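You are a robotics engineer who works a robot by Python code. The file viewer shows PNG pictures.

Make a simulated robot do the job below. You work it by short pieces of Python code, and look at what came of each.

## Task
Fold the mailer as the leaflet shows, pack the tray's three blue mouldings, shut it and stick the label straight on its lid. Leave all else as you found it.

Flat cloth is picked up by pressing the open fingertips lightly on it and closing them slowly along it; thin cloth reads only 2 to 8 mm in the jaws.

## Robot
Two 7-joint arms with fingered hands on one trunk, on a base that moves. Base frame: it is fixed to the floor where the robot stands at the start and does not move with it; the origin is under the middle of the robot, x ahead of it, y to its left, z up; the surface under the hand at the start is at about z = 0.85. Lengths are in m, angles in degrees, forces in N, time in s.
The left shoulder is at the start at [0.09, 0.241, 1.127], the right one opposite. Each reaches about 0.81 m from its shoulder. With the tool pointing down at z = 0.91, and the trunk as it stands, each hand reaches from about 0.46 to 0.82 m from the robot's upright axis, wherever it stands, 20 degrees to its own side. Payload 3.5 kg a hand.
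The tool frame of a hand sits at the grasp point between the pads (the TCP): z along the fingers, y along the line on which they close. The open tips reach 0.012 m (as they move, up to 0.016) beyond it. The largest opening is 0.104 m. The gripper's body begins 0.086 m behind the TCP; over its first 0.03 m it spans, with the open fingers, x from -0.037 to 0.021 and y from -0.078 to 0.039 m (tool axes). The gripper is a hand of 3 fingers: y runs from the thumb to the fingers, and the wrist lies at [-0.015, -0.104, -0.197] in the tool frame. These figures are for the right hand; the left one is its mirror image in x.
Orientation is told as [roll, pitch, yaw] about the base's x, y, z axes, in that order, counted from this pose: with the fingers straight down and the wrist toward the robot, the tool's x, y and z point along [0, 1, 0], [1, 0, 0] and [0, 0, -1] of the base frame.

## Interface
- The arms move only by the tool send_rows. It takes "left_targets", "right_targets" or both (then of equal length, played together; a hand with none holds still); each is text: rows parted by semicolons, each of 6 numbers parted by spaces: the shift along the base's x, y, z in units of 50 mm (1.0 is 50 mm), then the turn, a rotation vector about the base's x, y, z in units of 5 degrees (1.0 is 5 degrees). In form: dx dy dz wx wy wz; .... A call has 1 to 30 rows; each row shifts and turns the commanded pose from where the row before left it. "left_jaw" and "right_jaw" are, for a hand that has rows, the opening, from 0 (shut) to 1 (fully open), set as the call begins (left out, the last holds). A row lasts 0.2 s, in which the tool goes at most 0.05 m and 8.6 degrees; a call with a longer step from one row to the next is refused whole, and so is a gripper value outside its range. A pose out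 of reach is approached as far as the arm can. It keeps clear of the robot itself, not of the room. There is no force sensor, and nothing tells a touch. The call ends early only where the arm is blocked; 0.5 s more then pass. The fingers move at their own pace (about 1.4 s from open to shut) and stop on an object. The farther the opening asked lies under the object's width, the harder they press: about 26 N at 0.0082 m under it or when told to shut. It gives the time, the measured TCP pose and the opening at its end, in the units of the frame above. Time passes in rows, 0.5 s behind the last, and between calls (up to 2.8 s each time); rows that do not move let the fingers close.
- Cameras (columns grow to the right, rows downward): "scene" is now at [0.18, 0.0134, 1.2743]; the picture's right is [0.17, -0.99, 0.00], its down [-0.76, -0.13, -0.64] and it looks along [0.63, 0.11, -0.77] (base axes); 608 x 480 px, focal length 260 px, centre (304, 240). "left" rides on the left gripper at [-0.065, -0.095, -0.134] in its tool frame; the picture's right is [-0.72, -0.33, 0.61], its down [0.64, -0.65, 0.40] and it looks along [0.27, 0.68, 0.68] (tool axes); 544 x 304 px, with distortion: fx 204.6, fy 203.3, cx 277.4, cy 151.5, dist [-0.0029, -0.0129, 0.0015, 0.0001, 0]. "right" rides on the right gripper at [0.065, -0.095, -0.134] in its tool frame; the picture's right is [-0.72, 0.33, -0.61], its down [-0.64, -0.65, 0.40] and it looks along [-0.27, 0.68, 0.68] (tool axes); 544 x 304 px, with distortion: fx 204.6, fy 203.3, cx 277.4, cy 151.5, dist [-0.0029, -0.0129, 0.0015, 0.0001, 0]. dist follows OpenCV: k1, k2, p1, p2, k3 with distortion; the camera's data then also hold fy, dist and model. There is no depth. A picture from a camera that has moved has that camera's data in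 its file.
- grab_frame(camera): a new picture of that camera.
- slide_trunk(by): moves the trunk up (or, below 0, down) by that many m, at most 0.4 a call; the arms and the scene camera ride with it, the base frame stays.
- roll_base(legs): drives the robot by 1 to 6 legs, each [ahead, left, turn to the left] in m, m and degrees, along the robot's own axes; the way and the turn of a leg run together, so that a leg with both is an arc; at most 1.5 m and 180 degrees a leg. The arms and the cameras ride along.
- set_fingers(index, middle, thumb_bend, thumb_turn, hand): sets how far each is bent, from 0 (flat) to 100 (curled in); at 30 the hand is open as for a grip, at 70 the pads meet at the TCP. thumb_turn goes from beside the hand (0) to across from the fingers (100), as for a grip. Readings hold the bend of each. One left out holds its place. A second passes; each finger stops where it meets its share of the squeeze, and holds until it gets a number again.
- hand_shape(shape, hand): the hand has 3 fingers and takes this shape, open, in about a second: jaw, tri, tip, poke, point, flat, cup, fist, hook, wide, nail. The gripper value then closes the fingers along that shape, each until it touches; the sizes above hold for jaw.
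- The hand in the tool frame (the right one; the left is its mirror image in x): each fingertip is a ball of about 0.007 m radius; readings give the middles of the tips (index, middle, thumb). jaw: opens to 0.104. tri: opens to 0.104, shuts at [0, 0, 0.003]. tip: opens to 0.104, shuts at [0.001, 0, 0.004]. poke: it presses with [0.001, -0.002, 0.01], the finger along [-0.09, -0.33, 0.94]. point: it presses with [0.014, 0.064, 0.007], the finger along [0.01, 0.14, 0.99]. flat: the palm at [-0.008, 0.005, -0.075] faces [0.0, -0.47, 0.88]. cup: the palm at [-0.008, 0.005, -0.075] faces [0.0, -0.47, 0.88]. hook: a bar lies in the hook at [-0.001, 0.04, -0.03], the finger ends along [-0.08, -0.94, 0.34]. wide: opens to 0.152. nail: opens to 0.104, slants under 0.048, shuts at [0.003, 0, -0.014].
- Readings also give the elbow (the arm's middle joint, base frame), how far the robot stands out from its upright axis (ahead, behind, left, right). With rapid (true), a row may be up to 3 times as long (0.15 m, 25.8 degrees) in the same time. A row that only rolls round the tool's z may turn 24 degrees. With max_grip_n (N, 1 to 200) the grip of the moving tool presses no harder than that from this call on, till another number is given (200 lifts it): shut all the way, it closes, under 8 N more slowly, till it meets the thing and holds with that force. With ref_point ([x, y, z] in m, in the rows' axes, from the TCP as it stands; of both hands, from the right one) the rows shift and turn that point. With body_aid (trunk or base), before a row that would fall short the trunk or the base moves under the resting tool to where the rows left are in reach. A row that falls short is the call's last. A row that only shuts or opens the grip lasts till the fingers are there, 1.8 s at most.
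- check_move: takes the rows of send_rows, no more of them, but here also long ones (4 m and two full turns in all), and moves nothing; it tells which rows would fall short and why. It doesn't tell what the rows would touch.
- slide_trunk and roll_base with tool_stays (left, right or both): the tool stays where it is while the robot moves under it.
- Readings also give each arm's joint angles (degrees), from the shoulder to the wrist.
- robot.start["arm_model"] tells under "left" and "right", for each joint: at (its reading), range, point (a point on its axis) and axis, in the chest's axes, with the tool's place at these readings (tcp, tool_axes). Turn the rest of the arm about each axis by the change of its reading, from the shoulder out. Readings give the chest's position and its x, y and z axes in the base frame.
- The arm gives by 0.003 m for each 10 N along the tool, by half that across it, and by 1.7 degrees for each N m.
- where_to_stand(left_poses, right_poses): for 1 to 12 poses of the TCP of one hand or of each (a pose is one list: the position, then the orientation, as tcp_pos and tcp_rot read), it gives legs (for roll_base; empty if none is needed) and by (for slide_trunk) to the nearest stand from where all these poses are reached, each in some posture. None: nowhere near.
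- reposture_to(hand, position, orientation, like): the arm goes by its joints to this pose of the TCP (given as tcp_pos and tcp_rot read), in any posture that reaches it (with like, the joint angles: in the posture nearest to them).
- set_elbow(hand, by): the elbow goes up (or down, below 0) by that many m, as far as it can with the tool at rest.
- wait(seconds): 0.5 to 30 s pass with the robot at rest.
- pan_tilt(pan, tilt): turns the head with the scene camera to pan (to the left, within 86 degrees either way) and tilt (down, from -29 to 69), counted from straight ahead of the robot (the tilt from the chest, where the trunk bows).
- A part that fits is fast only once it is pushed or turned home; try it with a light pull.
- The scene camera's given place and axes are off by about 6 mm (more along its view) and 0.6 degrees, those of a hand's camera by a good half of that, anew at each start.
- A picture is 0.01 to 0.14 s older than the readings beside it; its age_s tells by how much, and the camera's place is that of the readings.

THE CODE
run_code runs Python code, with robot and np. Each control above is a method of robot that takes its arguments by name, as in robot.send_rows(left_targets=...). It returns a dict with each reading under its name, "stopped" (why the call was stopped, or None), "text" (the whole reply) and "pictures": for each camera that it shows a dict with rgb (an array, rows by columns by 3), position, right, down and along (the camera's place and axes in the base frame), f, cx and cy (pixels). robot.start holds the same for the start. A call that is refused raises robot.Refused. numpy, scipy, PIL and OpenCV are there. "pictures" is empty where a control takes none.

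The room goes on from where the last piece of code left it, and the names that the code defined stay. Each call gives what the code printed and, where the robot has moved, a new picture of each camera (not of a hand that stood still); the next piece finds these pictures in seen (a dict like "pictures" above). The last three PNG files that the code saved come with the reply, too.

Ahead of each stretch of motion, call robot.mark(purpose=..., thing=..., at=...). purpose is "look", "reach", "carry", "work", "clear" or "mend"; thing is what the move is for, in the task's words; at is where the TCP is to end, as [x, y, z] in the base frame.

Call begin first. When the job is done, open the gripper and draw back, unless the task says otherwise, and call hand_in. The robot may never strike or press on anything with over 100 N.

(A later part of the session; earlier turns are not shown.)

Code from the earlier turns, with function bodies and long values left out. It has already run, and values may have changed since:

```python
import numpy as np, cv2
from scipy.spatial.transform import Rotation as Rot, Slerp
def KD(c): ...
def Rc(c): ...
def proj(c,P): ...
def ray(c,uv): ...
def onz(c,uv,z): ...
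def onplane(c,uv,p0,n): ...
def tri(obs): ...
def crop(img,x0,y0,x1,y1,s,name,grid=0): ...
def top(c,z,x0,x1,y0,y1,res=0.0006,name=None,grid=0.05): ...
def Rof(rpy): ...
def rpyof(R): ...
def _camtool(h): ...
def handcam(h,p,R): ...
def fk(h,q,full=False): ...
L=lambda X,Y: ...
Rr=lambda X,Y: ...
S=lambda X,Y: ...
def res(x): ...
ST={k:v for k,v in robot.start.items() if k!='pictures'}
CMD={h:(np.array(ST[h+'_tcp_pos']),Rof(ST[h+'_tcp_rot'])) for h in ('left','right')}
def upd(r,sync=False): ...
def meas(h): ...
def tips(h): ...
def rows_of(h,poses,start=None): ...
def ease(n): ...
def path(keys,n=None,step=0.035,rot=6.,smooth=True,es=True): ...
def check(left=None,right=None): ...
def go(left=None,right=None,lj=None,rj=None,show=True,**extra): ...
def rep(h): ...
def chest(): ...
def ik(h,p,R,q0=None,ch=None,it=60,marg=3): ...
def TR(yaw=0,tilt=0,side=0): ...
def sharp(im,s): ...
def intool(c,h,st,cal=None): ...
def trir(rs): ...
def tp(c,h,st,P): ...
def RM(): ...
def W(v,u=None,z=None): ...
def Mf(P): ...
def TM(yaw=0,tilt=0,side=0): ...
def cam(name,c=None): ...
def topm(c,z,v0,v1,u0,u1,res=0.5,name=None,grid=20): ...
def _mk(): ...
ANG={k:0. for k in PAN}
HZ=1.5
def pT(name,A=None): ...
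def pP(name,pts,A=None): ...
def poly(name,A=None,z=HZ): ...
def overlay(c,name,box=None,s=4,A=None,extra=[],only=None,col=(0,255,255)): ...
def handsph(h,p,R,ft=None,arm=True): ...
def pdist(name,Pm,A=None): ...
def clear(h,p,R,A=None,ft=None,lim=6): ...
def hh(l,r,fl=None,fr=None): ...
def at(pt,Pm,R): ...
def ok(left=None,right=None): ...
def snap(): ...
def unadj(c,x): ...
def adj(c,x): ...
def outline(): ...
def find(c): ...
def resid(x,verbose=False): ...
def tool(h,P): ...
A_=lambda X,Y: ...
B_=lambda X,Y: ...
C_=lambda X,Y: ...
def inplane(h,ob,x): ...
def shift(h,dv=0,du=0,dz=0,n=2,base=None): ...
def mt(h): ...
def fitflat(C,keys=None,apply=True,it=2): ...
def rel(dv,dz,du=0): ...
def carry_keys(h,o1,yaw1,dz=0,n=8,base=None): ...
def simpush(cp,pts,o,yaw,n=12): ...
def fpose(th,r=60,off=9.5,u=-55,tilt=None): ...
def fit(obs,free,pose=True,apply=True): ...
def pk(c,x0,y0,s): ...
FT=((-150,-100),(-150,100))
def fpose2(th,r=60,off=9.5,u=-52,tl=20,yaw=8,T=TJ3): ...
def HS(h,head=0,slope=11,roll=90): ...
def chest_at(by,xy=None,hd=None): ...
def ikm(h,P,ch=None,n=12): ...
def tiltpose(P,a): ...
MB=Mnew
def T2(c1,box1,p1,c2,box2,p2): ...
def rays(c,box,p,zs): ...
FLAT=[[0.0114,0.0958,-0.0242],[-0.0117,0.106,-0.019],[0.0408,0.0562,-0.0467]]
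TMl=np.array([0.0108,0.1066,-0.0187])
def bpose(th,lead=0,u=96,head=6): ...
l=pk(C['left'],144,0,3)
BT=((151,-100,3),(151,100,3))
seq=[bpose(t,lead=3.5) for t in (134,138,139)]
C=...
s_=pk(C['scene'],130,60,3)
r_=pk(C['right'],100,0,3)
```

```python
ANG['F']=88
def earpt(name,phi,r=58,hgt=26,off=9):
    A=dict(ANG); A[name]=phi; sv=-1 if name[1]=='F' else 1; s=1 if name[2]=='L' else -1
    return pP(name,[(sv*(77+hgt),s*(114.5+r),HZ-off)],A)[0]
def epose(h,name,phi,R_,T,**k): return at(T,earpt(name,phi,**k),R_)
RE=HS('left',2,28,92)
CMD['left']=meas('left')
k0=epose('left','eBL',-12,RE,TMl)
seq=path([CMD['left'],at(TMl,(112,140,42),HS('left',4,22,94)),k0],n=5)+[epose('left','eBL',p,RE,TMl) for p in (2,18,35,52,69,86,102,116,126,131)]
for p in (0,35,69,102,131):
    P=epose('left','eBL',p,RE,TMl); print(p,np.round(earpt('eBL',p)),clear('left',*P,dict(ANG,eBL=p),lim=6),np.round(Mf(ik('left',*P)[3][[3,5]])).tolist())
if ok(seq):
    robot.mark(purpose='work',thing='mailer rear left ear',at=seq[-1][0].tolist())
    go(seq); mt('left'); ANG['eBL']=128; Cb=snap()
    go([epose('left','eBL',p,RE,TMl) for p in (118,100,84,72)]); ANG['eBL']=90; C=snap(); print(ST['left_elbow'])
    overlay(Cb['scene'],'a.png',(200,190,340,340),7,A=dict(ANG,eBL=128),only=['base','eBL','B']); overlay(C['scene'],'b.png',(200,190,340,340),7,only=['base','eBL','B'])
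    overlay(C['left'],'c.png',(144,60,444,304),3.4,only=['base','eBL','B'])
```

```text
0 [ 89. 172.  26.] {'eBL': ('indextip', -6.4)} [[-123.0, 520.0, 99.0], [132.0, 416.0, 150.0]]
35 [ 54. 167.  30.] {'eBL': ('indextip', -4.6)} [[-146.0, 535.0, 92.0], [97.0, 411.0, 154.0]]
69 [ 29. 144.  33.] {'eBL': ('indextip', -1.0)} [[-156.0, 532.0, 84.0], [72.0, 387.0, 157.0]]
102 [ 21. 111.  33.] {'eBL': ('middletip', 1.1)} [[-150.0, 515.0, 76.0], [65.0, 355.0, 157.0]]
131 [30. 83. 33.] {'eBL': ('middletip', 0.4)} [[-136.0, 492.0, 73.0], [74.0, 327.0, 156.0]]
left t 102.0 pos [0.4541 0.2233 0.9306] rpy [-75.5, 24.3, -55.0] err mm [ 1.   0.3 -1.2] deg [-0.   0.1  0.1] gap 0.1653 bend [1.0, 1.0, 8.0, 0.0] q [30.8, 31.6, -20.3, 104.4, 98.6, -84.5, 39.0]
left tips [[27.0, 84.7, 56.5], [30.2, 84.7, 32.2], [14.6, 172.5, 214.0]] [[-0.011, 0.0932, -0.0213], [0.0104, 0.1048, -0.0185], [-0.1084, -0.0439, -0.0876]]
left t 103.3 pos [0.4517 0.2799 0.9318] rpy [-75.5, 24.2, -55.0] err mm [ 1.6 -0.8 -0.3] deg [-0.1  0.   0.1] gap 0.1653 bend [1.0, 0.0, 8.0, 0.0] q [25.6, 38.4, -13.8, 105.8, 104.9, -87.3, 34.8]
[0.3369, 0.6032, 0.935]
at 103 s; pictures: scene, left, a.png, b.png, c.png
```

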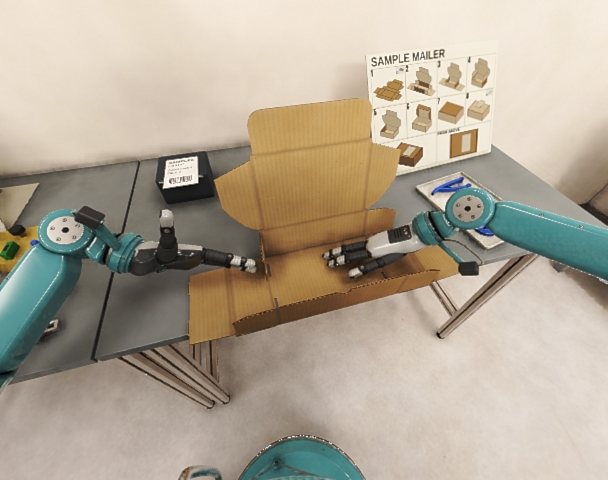

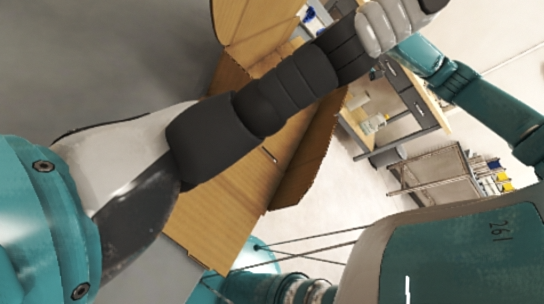

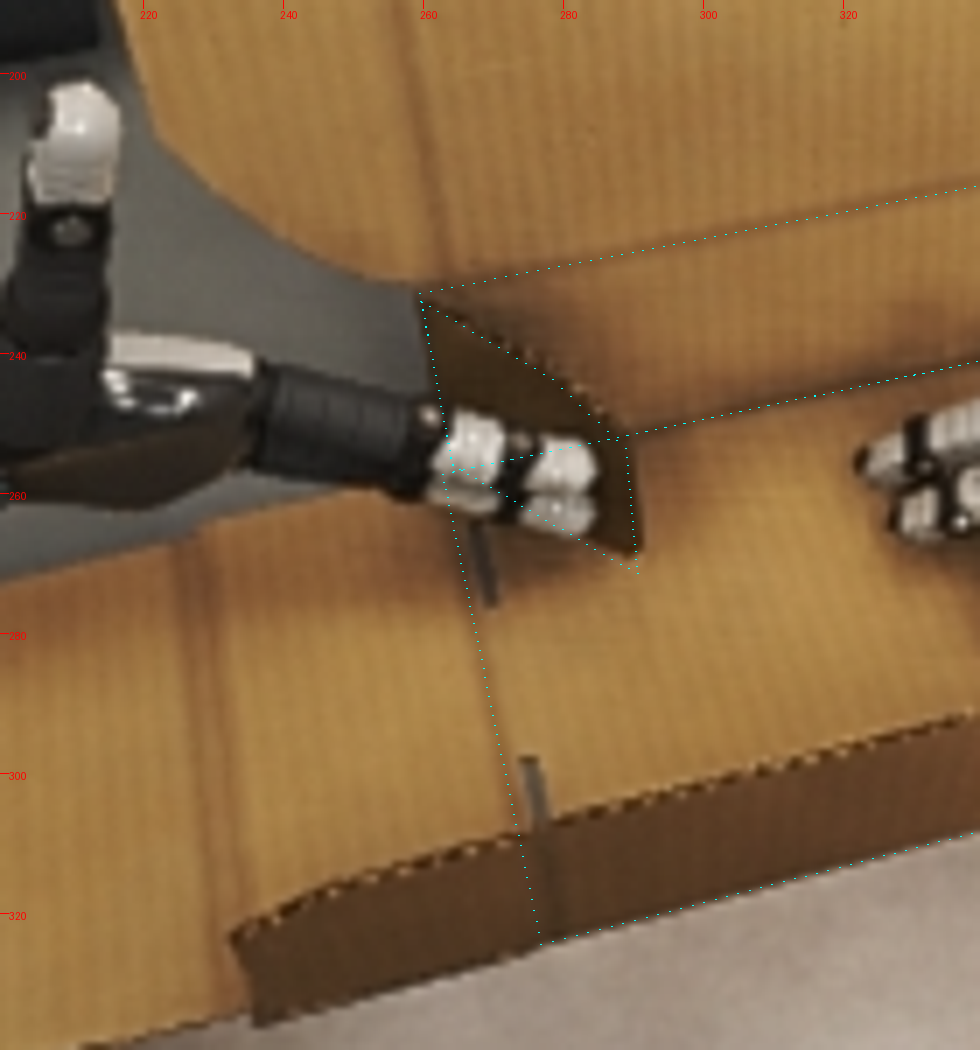

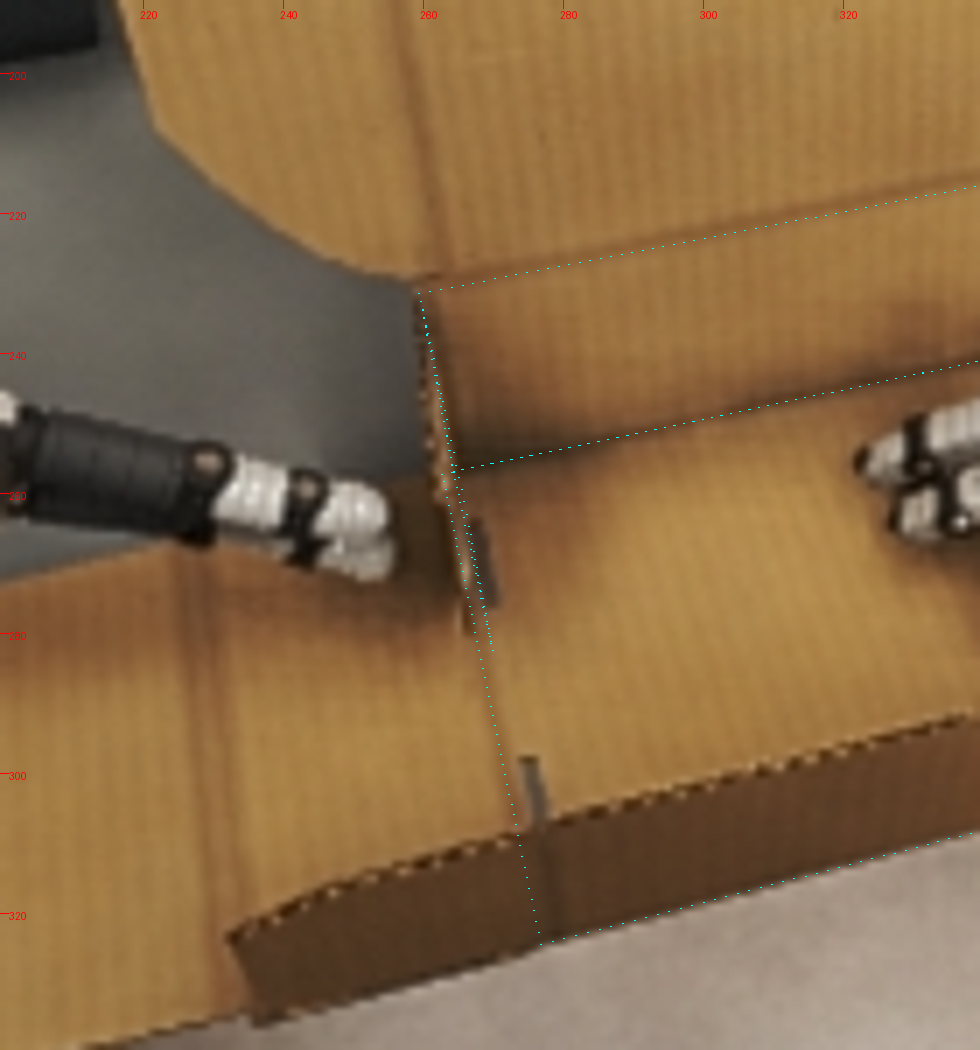

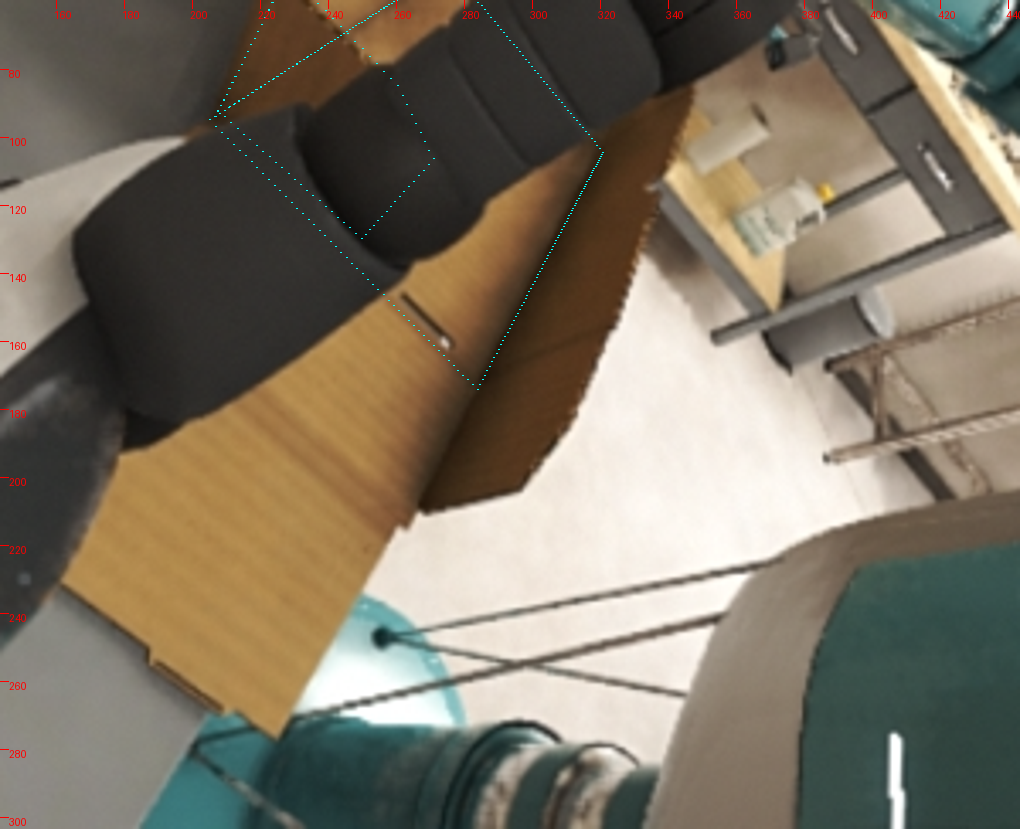

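```python
ANG['eBL']=87
RF_=HS('left',-3,28,92)
k0=epose('left','eFL',-14,RF_,TMl)
seq=path([CMD['left'],at(TMl,(-30,195,32),RE),at(TMl,(-72,208,30),RF_),at(TMl,(-96,200,29),RF_),k0],n=7,es=False)+[epose('left','eFL',p,RF_,TMl) for p in (2,18,35,52,69,86,102,116,126,130)]
print([clear('left',*P,lim=5) for P in seq[:7]])
for p in (0,35,69,102,130):
    P=epose('left','eFL',p,RF_,TMl); print(p,np.round(earpt('eFL',p)),clear('left',*P,dict(ANG,eFL=p),lim=6),np.round(Mf(ik('left',*P)[3][[3,5]])).tolist())
if ok(seq):
    robot.mark(purpose='work',thing='mailer front left ear',at=seq[-1][0].tolist())
    go(seq); mt('left'); ANG['eFL']=128; Cb=snap()
    go([epose('left','eFL',p,RF_,TMl) for p in (118,100,84,72)]); ANG['eFL']=90; C=snap(); print(ST['left_elbow'])
    overlay(Cb['scene'],'a.png',(200,210,340,350),7,A=dict(ANG,eFL=128),only=['base','eFL','F']); overlay(C['scene'],'b.png',(200,210,340,350),7,only=['base','eFL','F'])
    overlay(C['right'],'c.png',(200,0,400,150),5,only=['base','eFL','eBL','F'])
```

```text
[{}, {}, {}, {}, {}, {}, {}]
0 [-87. 172.  27.] {'eFL': ('middle', -0.2)} [[-272.0, 601.0, 102.0], [-65.0, 419.0, 151.0]]
35 [-52. 167.  28.] {'eFL': ('middletip', 0.4)} [[-242.0, 587.0, 92.0], [-30.0, 413.0, 152.0]]
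69 [-27. 144.  29.] {'eFL': ('middletip', 0.3)} [[-212.0, 564.0, 81.0], [-5.0, 390.0, 153.0]]
102 [-19. 111.  30.] {'eFL': ('middletip', 0.3)} [[-193.0, 539.0, 70.0], [3.0, 357.0, 153.0]]
130 [-28.  84.  29.] {'eFL': ('indextip', -1.3)} [[-187.0, 523.0, 62.0], [-6.0, 330.0, 153.0]]
left t 107.0 pos [0.3897 0.2167 0.9268] rpy [-75.3, 24.4, -49.9] err mm [ 0.1 -0.4 -1.7] deg [0.2 0.  0.1] gap 0.1658 bend [1.0, 0.0, 7.0, 0.0] q [17.8, 34.9, -18.7, 122.1, 92.4, -75.3, 47.6]
left tips [[-32.0, 84.6, 52.6], [-27.6, 83.9, 27.5], [-52.2, 170.5, 210.4]] [[-0.011, 0.0932, -0.0213], [0.0105, 0.1066, -0.0186], [-0.1084, -0.0439, -0.0876]]
left t 108.2 pos [0.3913 0.2731 0.9281] rpy [-75.3, 24.3, -49.9] err mm [-0.2 -0.8 -0.5] deg [ 0.1 -0.   0.1] gap 0.1659 bend [0.0, 0.0, 7.0, 0.0] q [10.1, 41.2, -8.7, 122.7, 100.8, -77.8, 40.8]
[0.28, 0.6326, 0.9297]
at 108 s; pictures: scene, left, a.png, b.png, c.png
```

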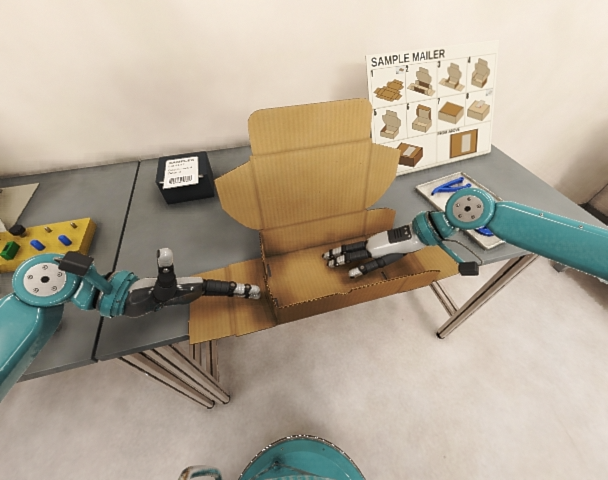

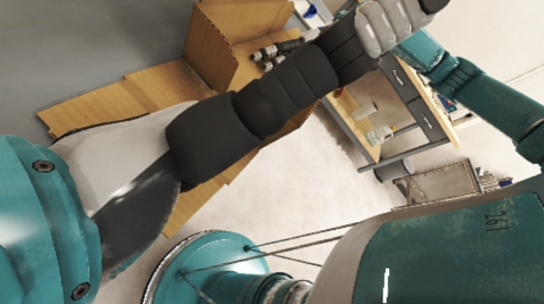

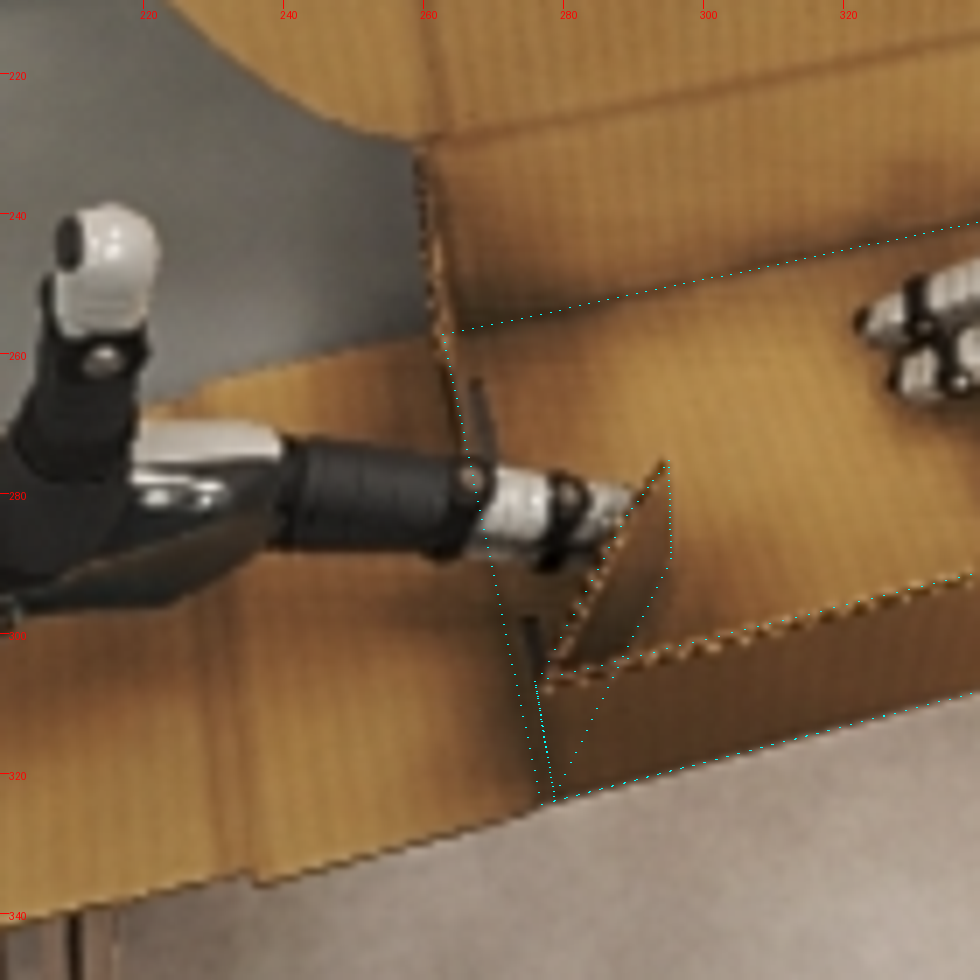

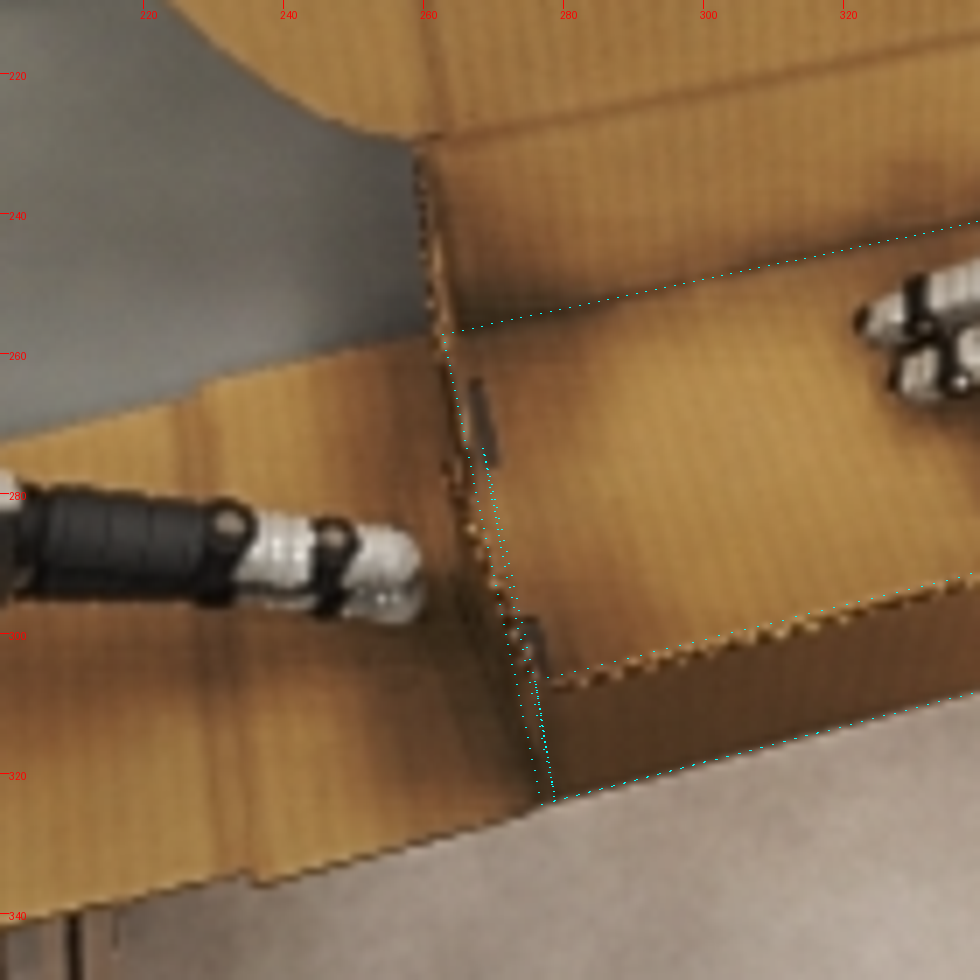

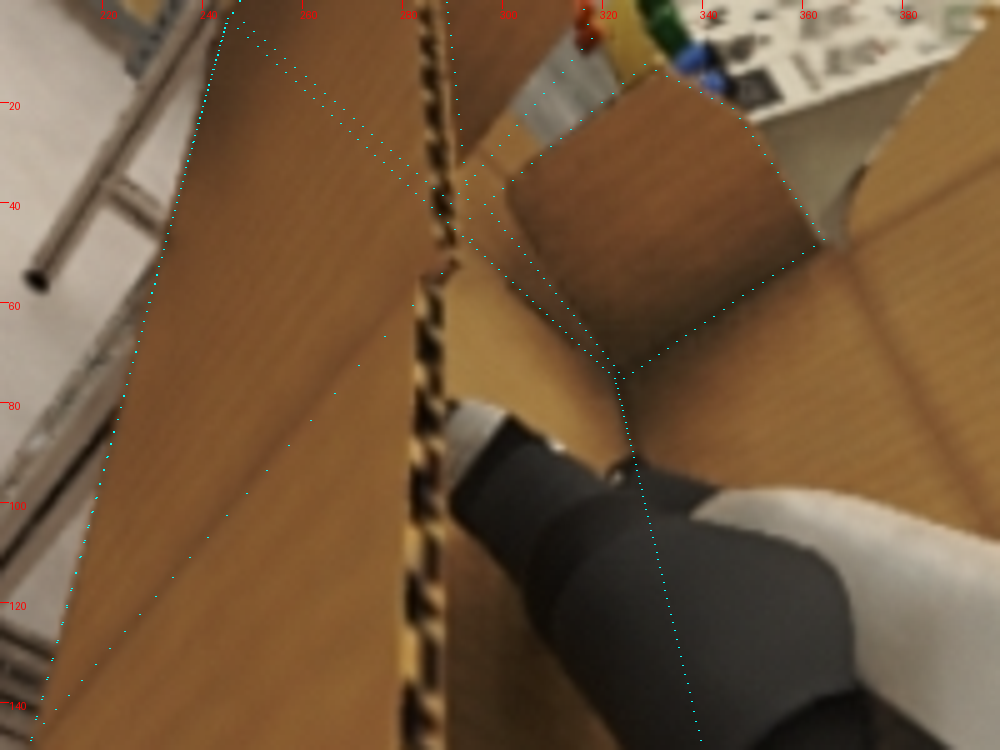

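```python
ANG['eFL']=84
TIr=np.array([0.0114,0.0958,-0.0242]); TMr=np.array([-0.0117,0.106,-0.019])
def eposeR(name,phi,head,r=60,hgt=28,gap=0.5):
    R_=HS('right',head,28,0); A=dict(ANG); A[name]=phi
    sv=-1 if name[1]=='F' else 1
    P=at(TMr,earpt(name,phi,r=r,hgt=hgt),R_); T=pT(name,A); n=-T[:3,2]
    d=[((Mf(P[0]+R_@t)-T[:3,3])@T[:3,:3]) for t in (TIr,TMr)]
    need=max(9-(HZ-q[2]) for q in d if abs(q[1])<114.5+80)
    return (P[0]+RM()@n*need/1000,R_)
def rB(p): return eposeR('eBR',p,np.interp(p,[0,70,130],[-24,-14,-8]),r=np.interp(p,[0,60,130],[54,52,58]))
def rF(p): return eposeR('eFR',p,np.interp(p,[0,70,130],[0,6,14]),r=np.interp(p,[0,60,130],[58,60,64]))
for nm,f in (('eBR',rB),('eFR',rF)):
    for p in (-12,0,35,69,102,130):
        A=dict(ANG); A['eBR']=87; A[nm]=max(p,0); P=f(p); k=ik('right',*P)
        print(nm,p,np.round(Mf(P[0]+P[1]@TIr)),np.round(Mf(P[0]+P[1]@TMr)),clear('right',*P,A,FLAT,lim=6),round(k[1],3),np.round(Mf(k[3][[3,5]])).tolist())
FJ65=[[-0.006,0.040,0.004],[0.011,0.040,0.004],[0,-0.042,0.003]]
LH=(W(0,48,13),TM(-65,0)); print(clear('left',*LH,None,FJ65,lim=15),ikm('left',LH))
```

```text
eBR -12 [  99. -161.   29.] [ 124. -160.   25.] {'eBR': ('index', -3.4)} 0.0 [[-235.0, -311.0, 229.0], [36.0, -367.0, 184.0]]
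eBR 0 [  89. -169.   30.] [ 114. -169.   26.] {'eBR': ('index', -7.9)} 0.0 [[-245.0, -319.0, 230.0], [26.0, -375.0, 185.0]]
eBR 35 [  48. -177.   34.] [  73. -174.   30.] {'eBR': ('indextip', 0.5)} 0.0 [[-269.0, -336.0, 233.0], [3.0, -388.0, 190.0]]
eBR 69 [  11. -151.   38.] [  36. -146.   34.] {'eBR': ('indextip', 2.0)} 0.0 [[-292.0, -350.0, 235.0], [-16.0, -365.0, 193.0]]
eBR 102 [  -1. -118.   40.] [  24. -112.   35.] {'eBR': ('middletip', 0.5)} 0.0 [[-292.0, -349.0, 234.0], [-15.0, -334.0, 195.0]]
eBR 130 [  6. -91.  39.] [ 30. -84.  35.] {'eBR': ('middletip', 0.5)} 0.0 [[-274.0, -339.0, 231.0], [2.0, -308.0, 194.0]]
eFR -12 [-122. -180.   33.] [ -99. -169.   29.] {} 0.0 [[-368.0, -377.0, 249.0], [-95.0, -394.0, 188.0]]
eFR 0 [-110. -183.   33.] [ -87. -173.   29.] {'eFR': ('middle', -0.1)} 0.0 [[-357.0, -374.0, 246.0], [-84.0, -398.0, 189.0]]
eFR 35 [ -74. -180.   35.] [ -51. -168.   30.] {'eFR': ('middletip', 0.5)} 0.0 [[-310.0, -358.0, 238.0], [-36.0, -393.0, 190.0]]
eFR 69 [ -47. -158.   36.] [ -25. -145.   31.] {'eFR': ('middletip', 0.5)} 0.0 [[-273.0, -339.0, 235.0], [2.0, -368.0, 191.0]]
eFR 102 [ -36. -125.   36.] [ -15. -110.   32.] {'eFR': ('middletip', 0.5)} 0.0 [[-248.0, -323.0, 232.0], [28.0, -331.0, 191.0]]
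eFR 130 [-43. -97.  36.] [-23. -81.  31.] {'eFR': ('indextip', 0.5)} 0.0 [[-242.0, -317.0, 230.0], [35.0, -298.0, 191.0]]
{'base': ('indextip', -1.0), 'eFL': ('thumb', 12.3), 'table': ('indextip', 2.0)} (30, [61.0, 25.0, -66.0, 114.0, 43.0, -74.0, 27.0], np.float64(0.99))
at 108 s; pictures: none, as the robot has not moved
```

```python
robot.mark(purpose='reach',thing='mailer base, hold down',at=LH[0].tolist())
upd(robot.hand_shape(shape='jaw',hand='left')); CMD['left']=meas('left'); mt('left')
l0=CMD['left']; print(Mf(l0[0]))
Rmid=Slerp([0,1],Rot.from_matrix([l0[1],LH[1]]))([0.3,0.8]).as_matrix()
pL=path([l0,(W(-75,185,115),Rmid[0]),(W(-15,85,118),Rmid[1]),(W(0,50,92),LH[1])],rot=6.4)
pL+=path([pL[-1],(W(0,48,30),LH[1])],n=3,es=False)+path([(W(0,48,30),LH[1]),(W(0,48,8),LH[1])],n=3)
RHh=HS('right',-20,28,0)
pR=path([CMD['right'],at(TMr,(34,-18,34),RHh),at(TMr,(30,-130,42),RHh),at(TMr,(48,-215,40),RHh),at(TMr,(95,-222,34),HS('right',-24,28,0)),at(TMr,(126,-205,30),HS('right',-24,28,0)),rB(-14)],n=len(pL)-3)
print(len(pL),[c for c in (clear('left',*P,None,FJ65,lim=8) for P in pL) if c]); print([(i,c) for i,c in enumerate(clear('right',*P,None,FLAT,lim=6) for P in pR) if c])
print(min(hh(a,b,FJ65,FLAT)[0] for a,b in zip(pL,pR+[pR[-1]]*3)), check(pL,pR+[pR[-1]]*3))
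```

```text
left tips [[-69.7, 155.0, 56.8], [-70.7, 161.4, 41.4], [-138.2, 239.3, 109.4]] [[-0.0058, 0.0585, 0.002], [0.0108, 0.0597, 0.003], [-0.0087, -0.0622, 0.0005]]
[-102.2646  199.9189   76.2   ]
19 [{'base': ('indextip', 1.3), 'table': ('indextip', 4.3)}, {'base': ('indextip', -6.0), 'table': ('indextip', -3.0)}]
[(0, {'base': ('middletip', -4.0), 'table': ('middletip', -1.0)}), (14, {'eBR': ('index', 3.5)}), (15, {'eBR': ('index', -2.9)})]
164 every row is in reach
left fingertips at the last pose, as now bent (base frame): [[0.515, 0.066, 0.856], [0.53, 0.074, 0.854], [0.469, 0.176, 0.856]]
right fingertips at the last pose, as now bent (base frame): [[0.596, -0.085, 0.88], [0.622, -0.085, 0.876], [0.553, -0.112, 0.899]]
at 110 s; pictures: scene, left
```

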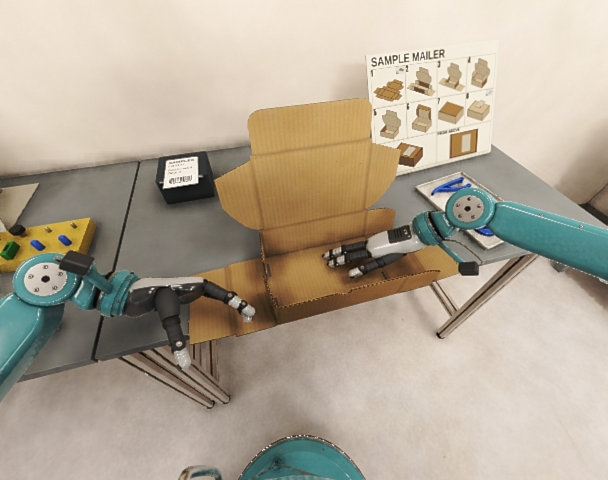

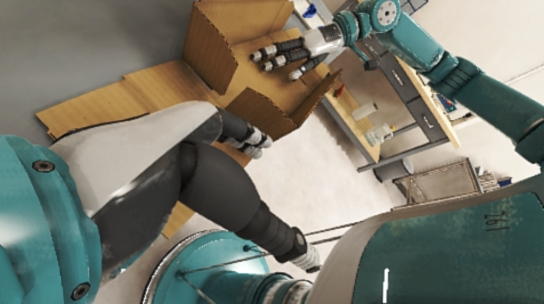

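```python
pR=path([CMD['right'],at(TMr,(34,-18,34),RHh),at(TMr,(30,-130,42),RHh),at(TMr,(48,-215,40),RHh),at(TMr,(95,-222,34),HS('right',-24,28,0)),at(TMr,(126,-195,28),HS('right',-24,28,0))],n=len(pL))
go(pL,pR,lj=0.65); mt('left'); mt('right')
seq=[at(TMr,(124,-176,27),HS('right',-24,28,0))]+[rB(p) for p in (0,17,35,52,69,86,102,116,127,132)]
if ok(None,seq):
    robot.mark(purpose='work',thing='mailer rear right ear',at=seq[-1][0].tolist())
    go(right=seq); mt('right'); Cb=snap()
    go(right=[rB(p) for p in (118,100,84,72)]); ANG['eBR']=87; C=snap()
    overlay(Cb['left'],'a.png',(200,0,480,304),3.5,A=dict(ANG,eBR=128)); overlay(C['left'],'b.png',(200,0,480,304),3.5); overlay(C['scene'],'c.png',(170,150,490,370),3.5)
```

```text
left t 114.5 pos [0.4957 0.1199 0.8646] rpy [-0.2, -0.4, -64.4] err mm [ 1.3 -1.9  6.3] deg [-0.4  0.   0.3] gap 0.0672 bend [44.0, 45.0, 44.0, 99.0] q [54.0, 21.9, -58.2, 114.2, 39.9, -78.8, 21.2]
right t 114.5 pos [ 0.5694 -0.2122  0.8505] rpy [0.1, -4.5, 66.3] err mm [ 0.  -1.2  0.3] deg [-0.4  0.3 -0. ] gap 0.096 bend [1.0, 0.0, 70.0, 0.0] q [80.6, 35.2, -70.9, 35.4, 116.8, -79.2, -89.6]
left tips [[14.0, 6.1, 11.1], [28.2, 13.9, 9.7], [-16.8, 84.4, 11.1]] [[-0.0055, 0.0416, 0.0035], [0.0106, 0.0406, 0.0048], [0.0, -0.0424, 0.0029]]
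right tips [[100.3, -195.3, 33.6], [126.0, -195.2, 27.3], [57.2, -222.0, 51.2]] [[0.0122, 0.0966, -0.0259], [-0.0112, 0.1067, -0.0188], [0.0408, 0.0562, -0.0467]]
right t 117.2 pos [ 0.5002 -0.1116  0.8576] rpy [-0.4, -4.8, 82.2] err mm [-0.6 -1.7  1. ] deg [-0.2 -0.4 -0.2] gap 0.0001 bend [0.0, 0.0, 70.0, 0.0] q [76.7, 48.3, -75.2, 77.1, 117.0, -71.9, -78.5]
right tips [[6.0, -91.3, 38.7], [28.0, -83.2, 36.9], [-28.9, -128.0, 58.3]] [[0.0116, 0.0957, -0.0236], [-0.009, 0.1066, -0.0207], [0.0408, 0.0562, -0.0467]]
right t 118.7 pos [ 0.4948 -0.1683  0.8582] rpy [-0.2, -4.6, 76.5] err mm [ 1.3 -1.4  1.8] deg [-0.4 -0.1 -0. ] gap 0.0001 bend [0.0, 0.0, 70.0, 0.0] q [76.6, 52.6, -75.0, 72.2, 119.6, -72.9, -82.1]
at 119 s; pictures: scene, right, left, a.png, b.png, c.png
```

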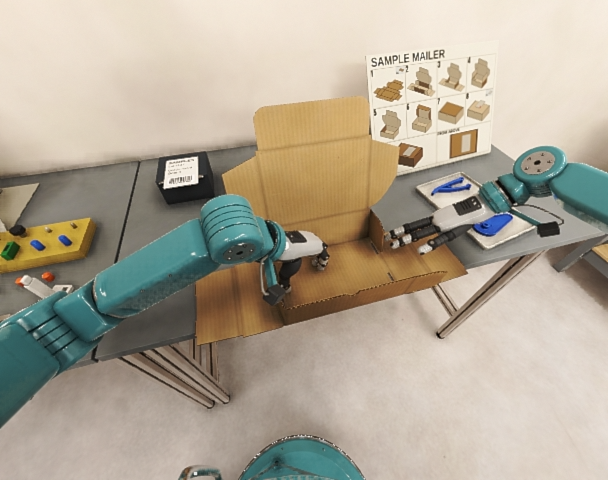

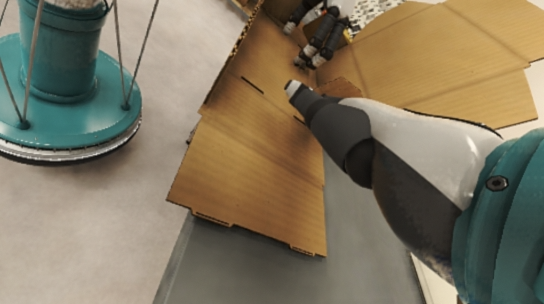

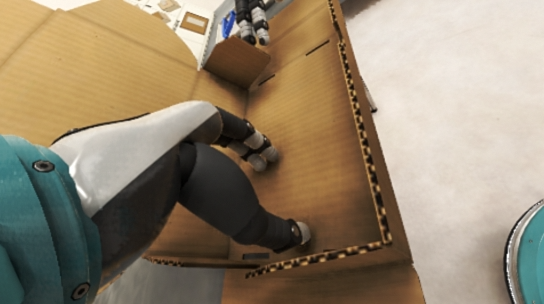

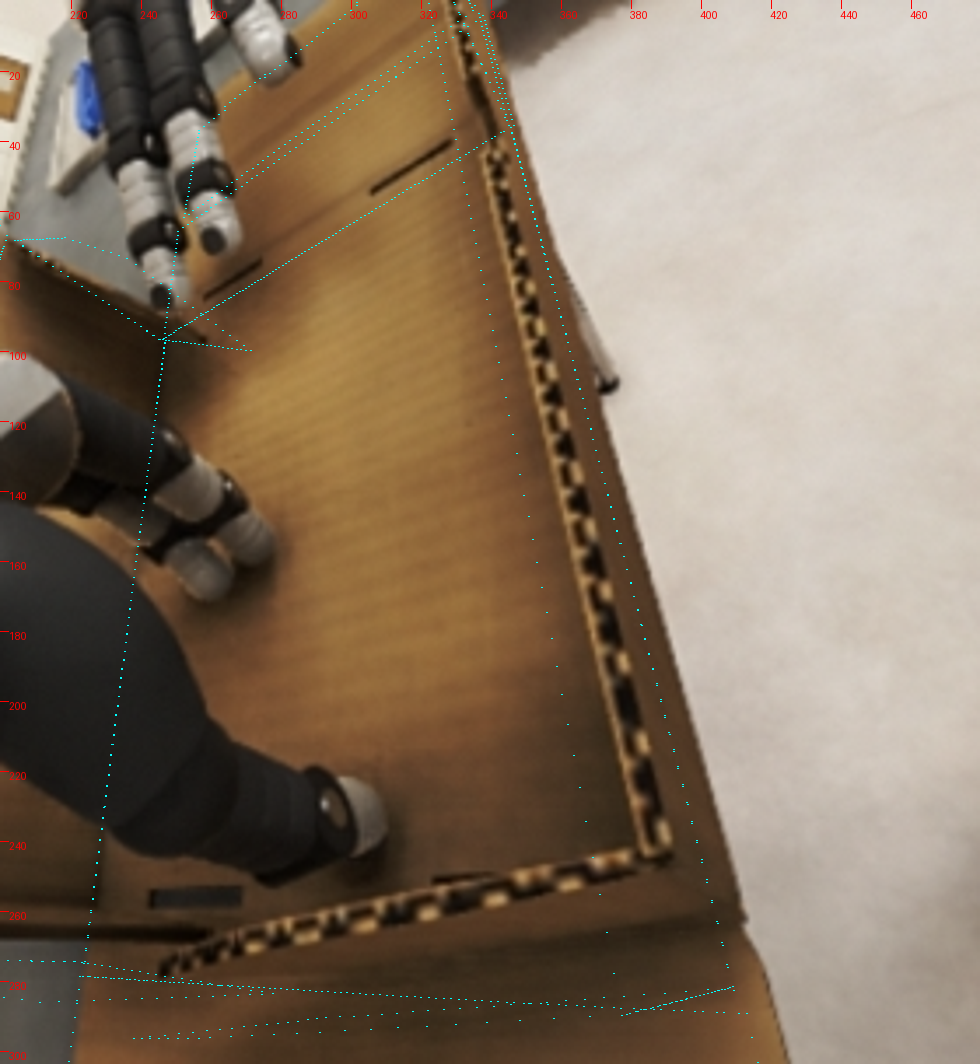

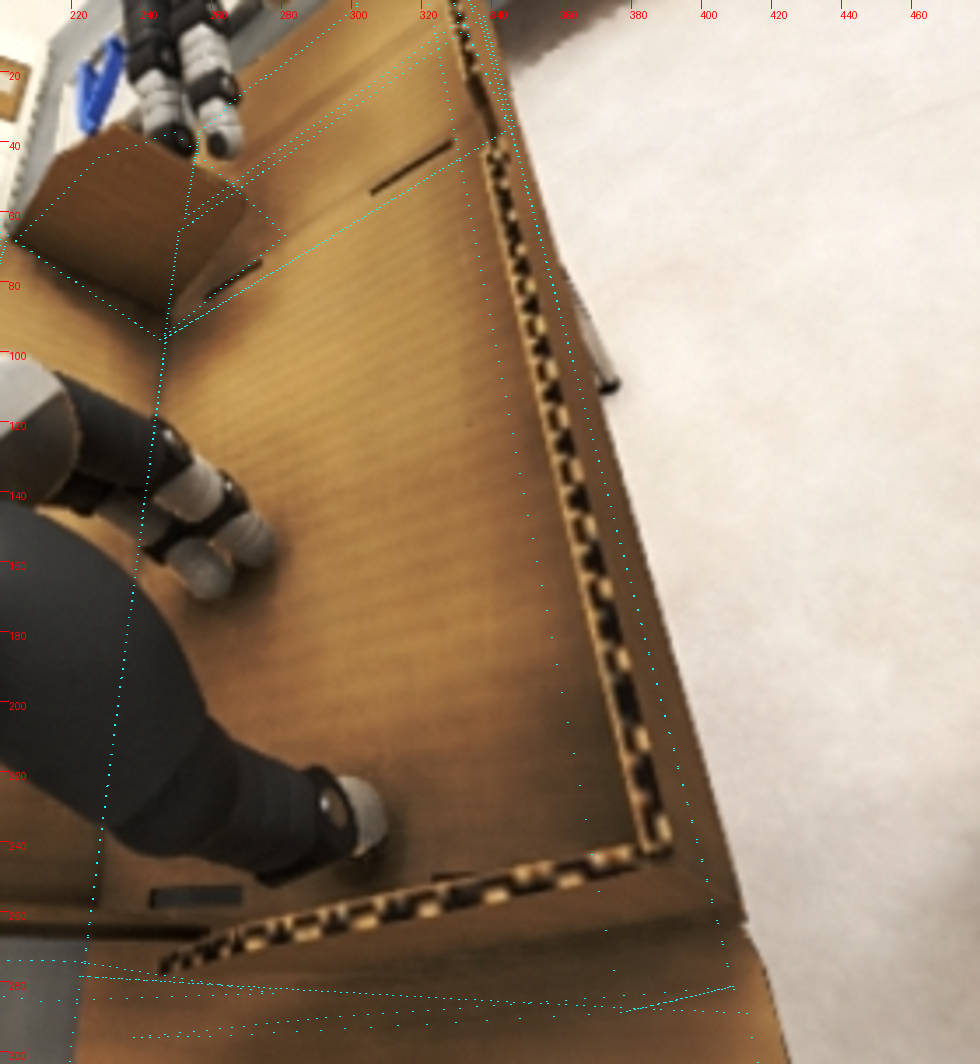

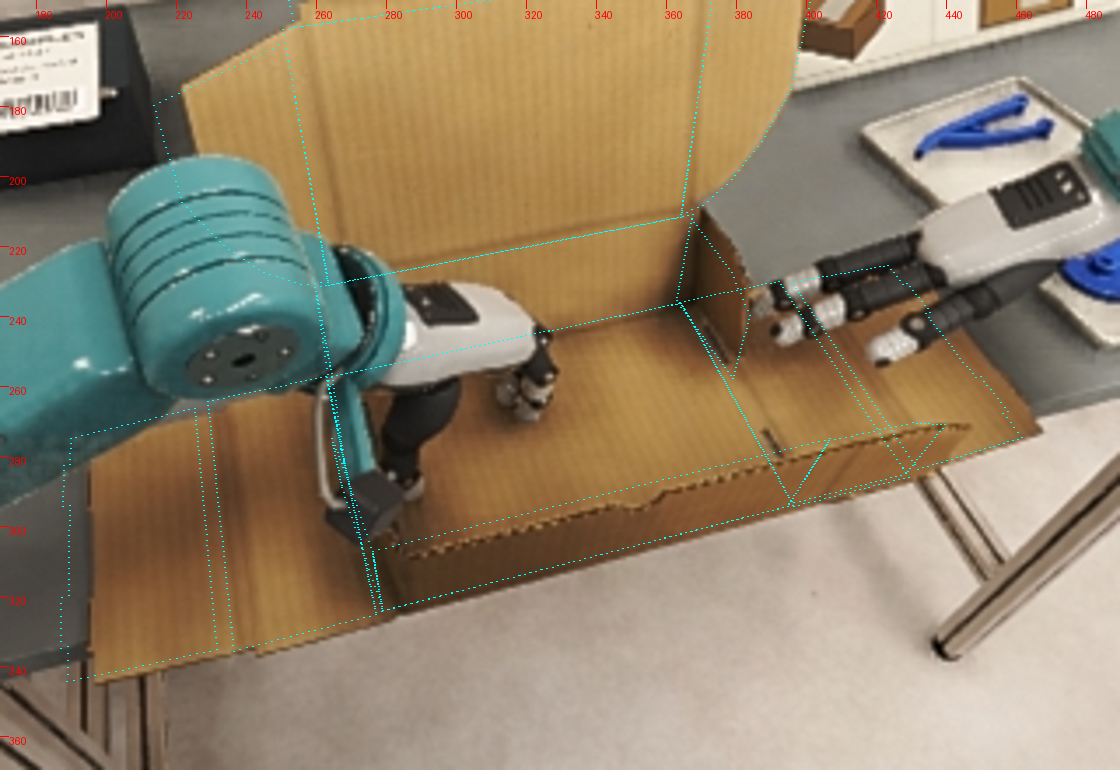

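```python
l=pk(C['left'],200,0,3.5); s_=pk(C['scene'],170,150,3.5)
fit([l('base',(40.7,112,3),196,897),l('base',(-40.7,-112,3),412,168),l('base',(25,-112,3),262,262),s_('iL',(-72,269.5,3),97,684),s_('iR',(-72,-269.5,3),1044,433),s_('base',(-25,-112,3),766,429),
 l('F',(-150,113),655,850),l('F',FT,500,165),s_('F',(-150,114.5),407,556),s_('eFR',(-133,-187.5),971,427),l('eBR',(133,-187.5,3),121,125),l('eBR',(80,-187.5,3),247,196),l('eBR',(145,-163,3),55,157),l('B',(151,-112,3),8,235),l('eFL',(-133,187.5),162,968),s_('wL',(274,171,3),181,91),s_('B',BT,580,228)],['F','eBR','B','eFL','lid'])
print(MB); mt('left'); mt('right'); print(pdist('eBR',Mf(tips('right'))))
lb=pk(Cb['left'],200,0,3.5); A0=dict(ANG); ANG['eBR']=135
fit([lb('eBR',(133,-187.5,1.5),205,341),lb('B',(151,-112,3),5,238)],['eBR','B'],pose=False,apply=False); ANG.update(A0)
overlay(C['left'],'b.png',(170,0,450,304),3.5); overlay(C['scene'],'c.png',(170,150,490,370),3.5); overlay(C['right'],'a.png',(140,0,420,304),3.5)
```

```text
shift [ -4.2 -11.9] dyaw 0.02 {'F': np.float64(86.9), 'eBR': np.float64(94.2), 'B': np.float64(70.8), 'eFL': np.float64(81.7), 'lid': np.float64(9.1)} res [-0.3  0.6  1.2  0.4  1.2  0.2 -1.6 -0.2  0.2  1.3 -0.7  0.6  0.1 -3.8 -0.5 -1.8  0.1 -0.1  0.3 -1.  -1.4  2.9  1.8  0.6 -0.  -1.5  1.6 -0.4  0.  -0.4  0.
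 -0.4]
{'o': array([0.4906, 0.0619, 0.8503]), 'yaw': np.float64(0.3535616525852136)}
left tips [[18.2, 18.3, 11.3], [33.1, 26.0, 10.7], [-12.7, 96.6, 11.1]] [[-0.0055, 0.0416, 0.0035], [0.0113, 0.041, 0.004], [0.0, -0.0424, 0.0029]]
right tips [[13.8, -136.6, 39.1], [38.0, -131.8, 36.0], [-24.4, -169.6, 58.8]] [[0.0116, 0.0957, -0.0236], [-0.0107, 0.1059, -0.0196], [0.0408, 0.0562, -0.0467]]
[25.8282 19.2637 72.2433]
shift [-0.  0.] dyaw 0.0 {'eBR': np.float64(158.4), 'B': np.float64(73.8)} res [-45.9  -0.6   0.1  -1.4]
at 119 s; pictures: b.png, c.png, a.png
```

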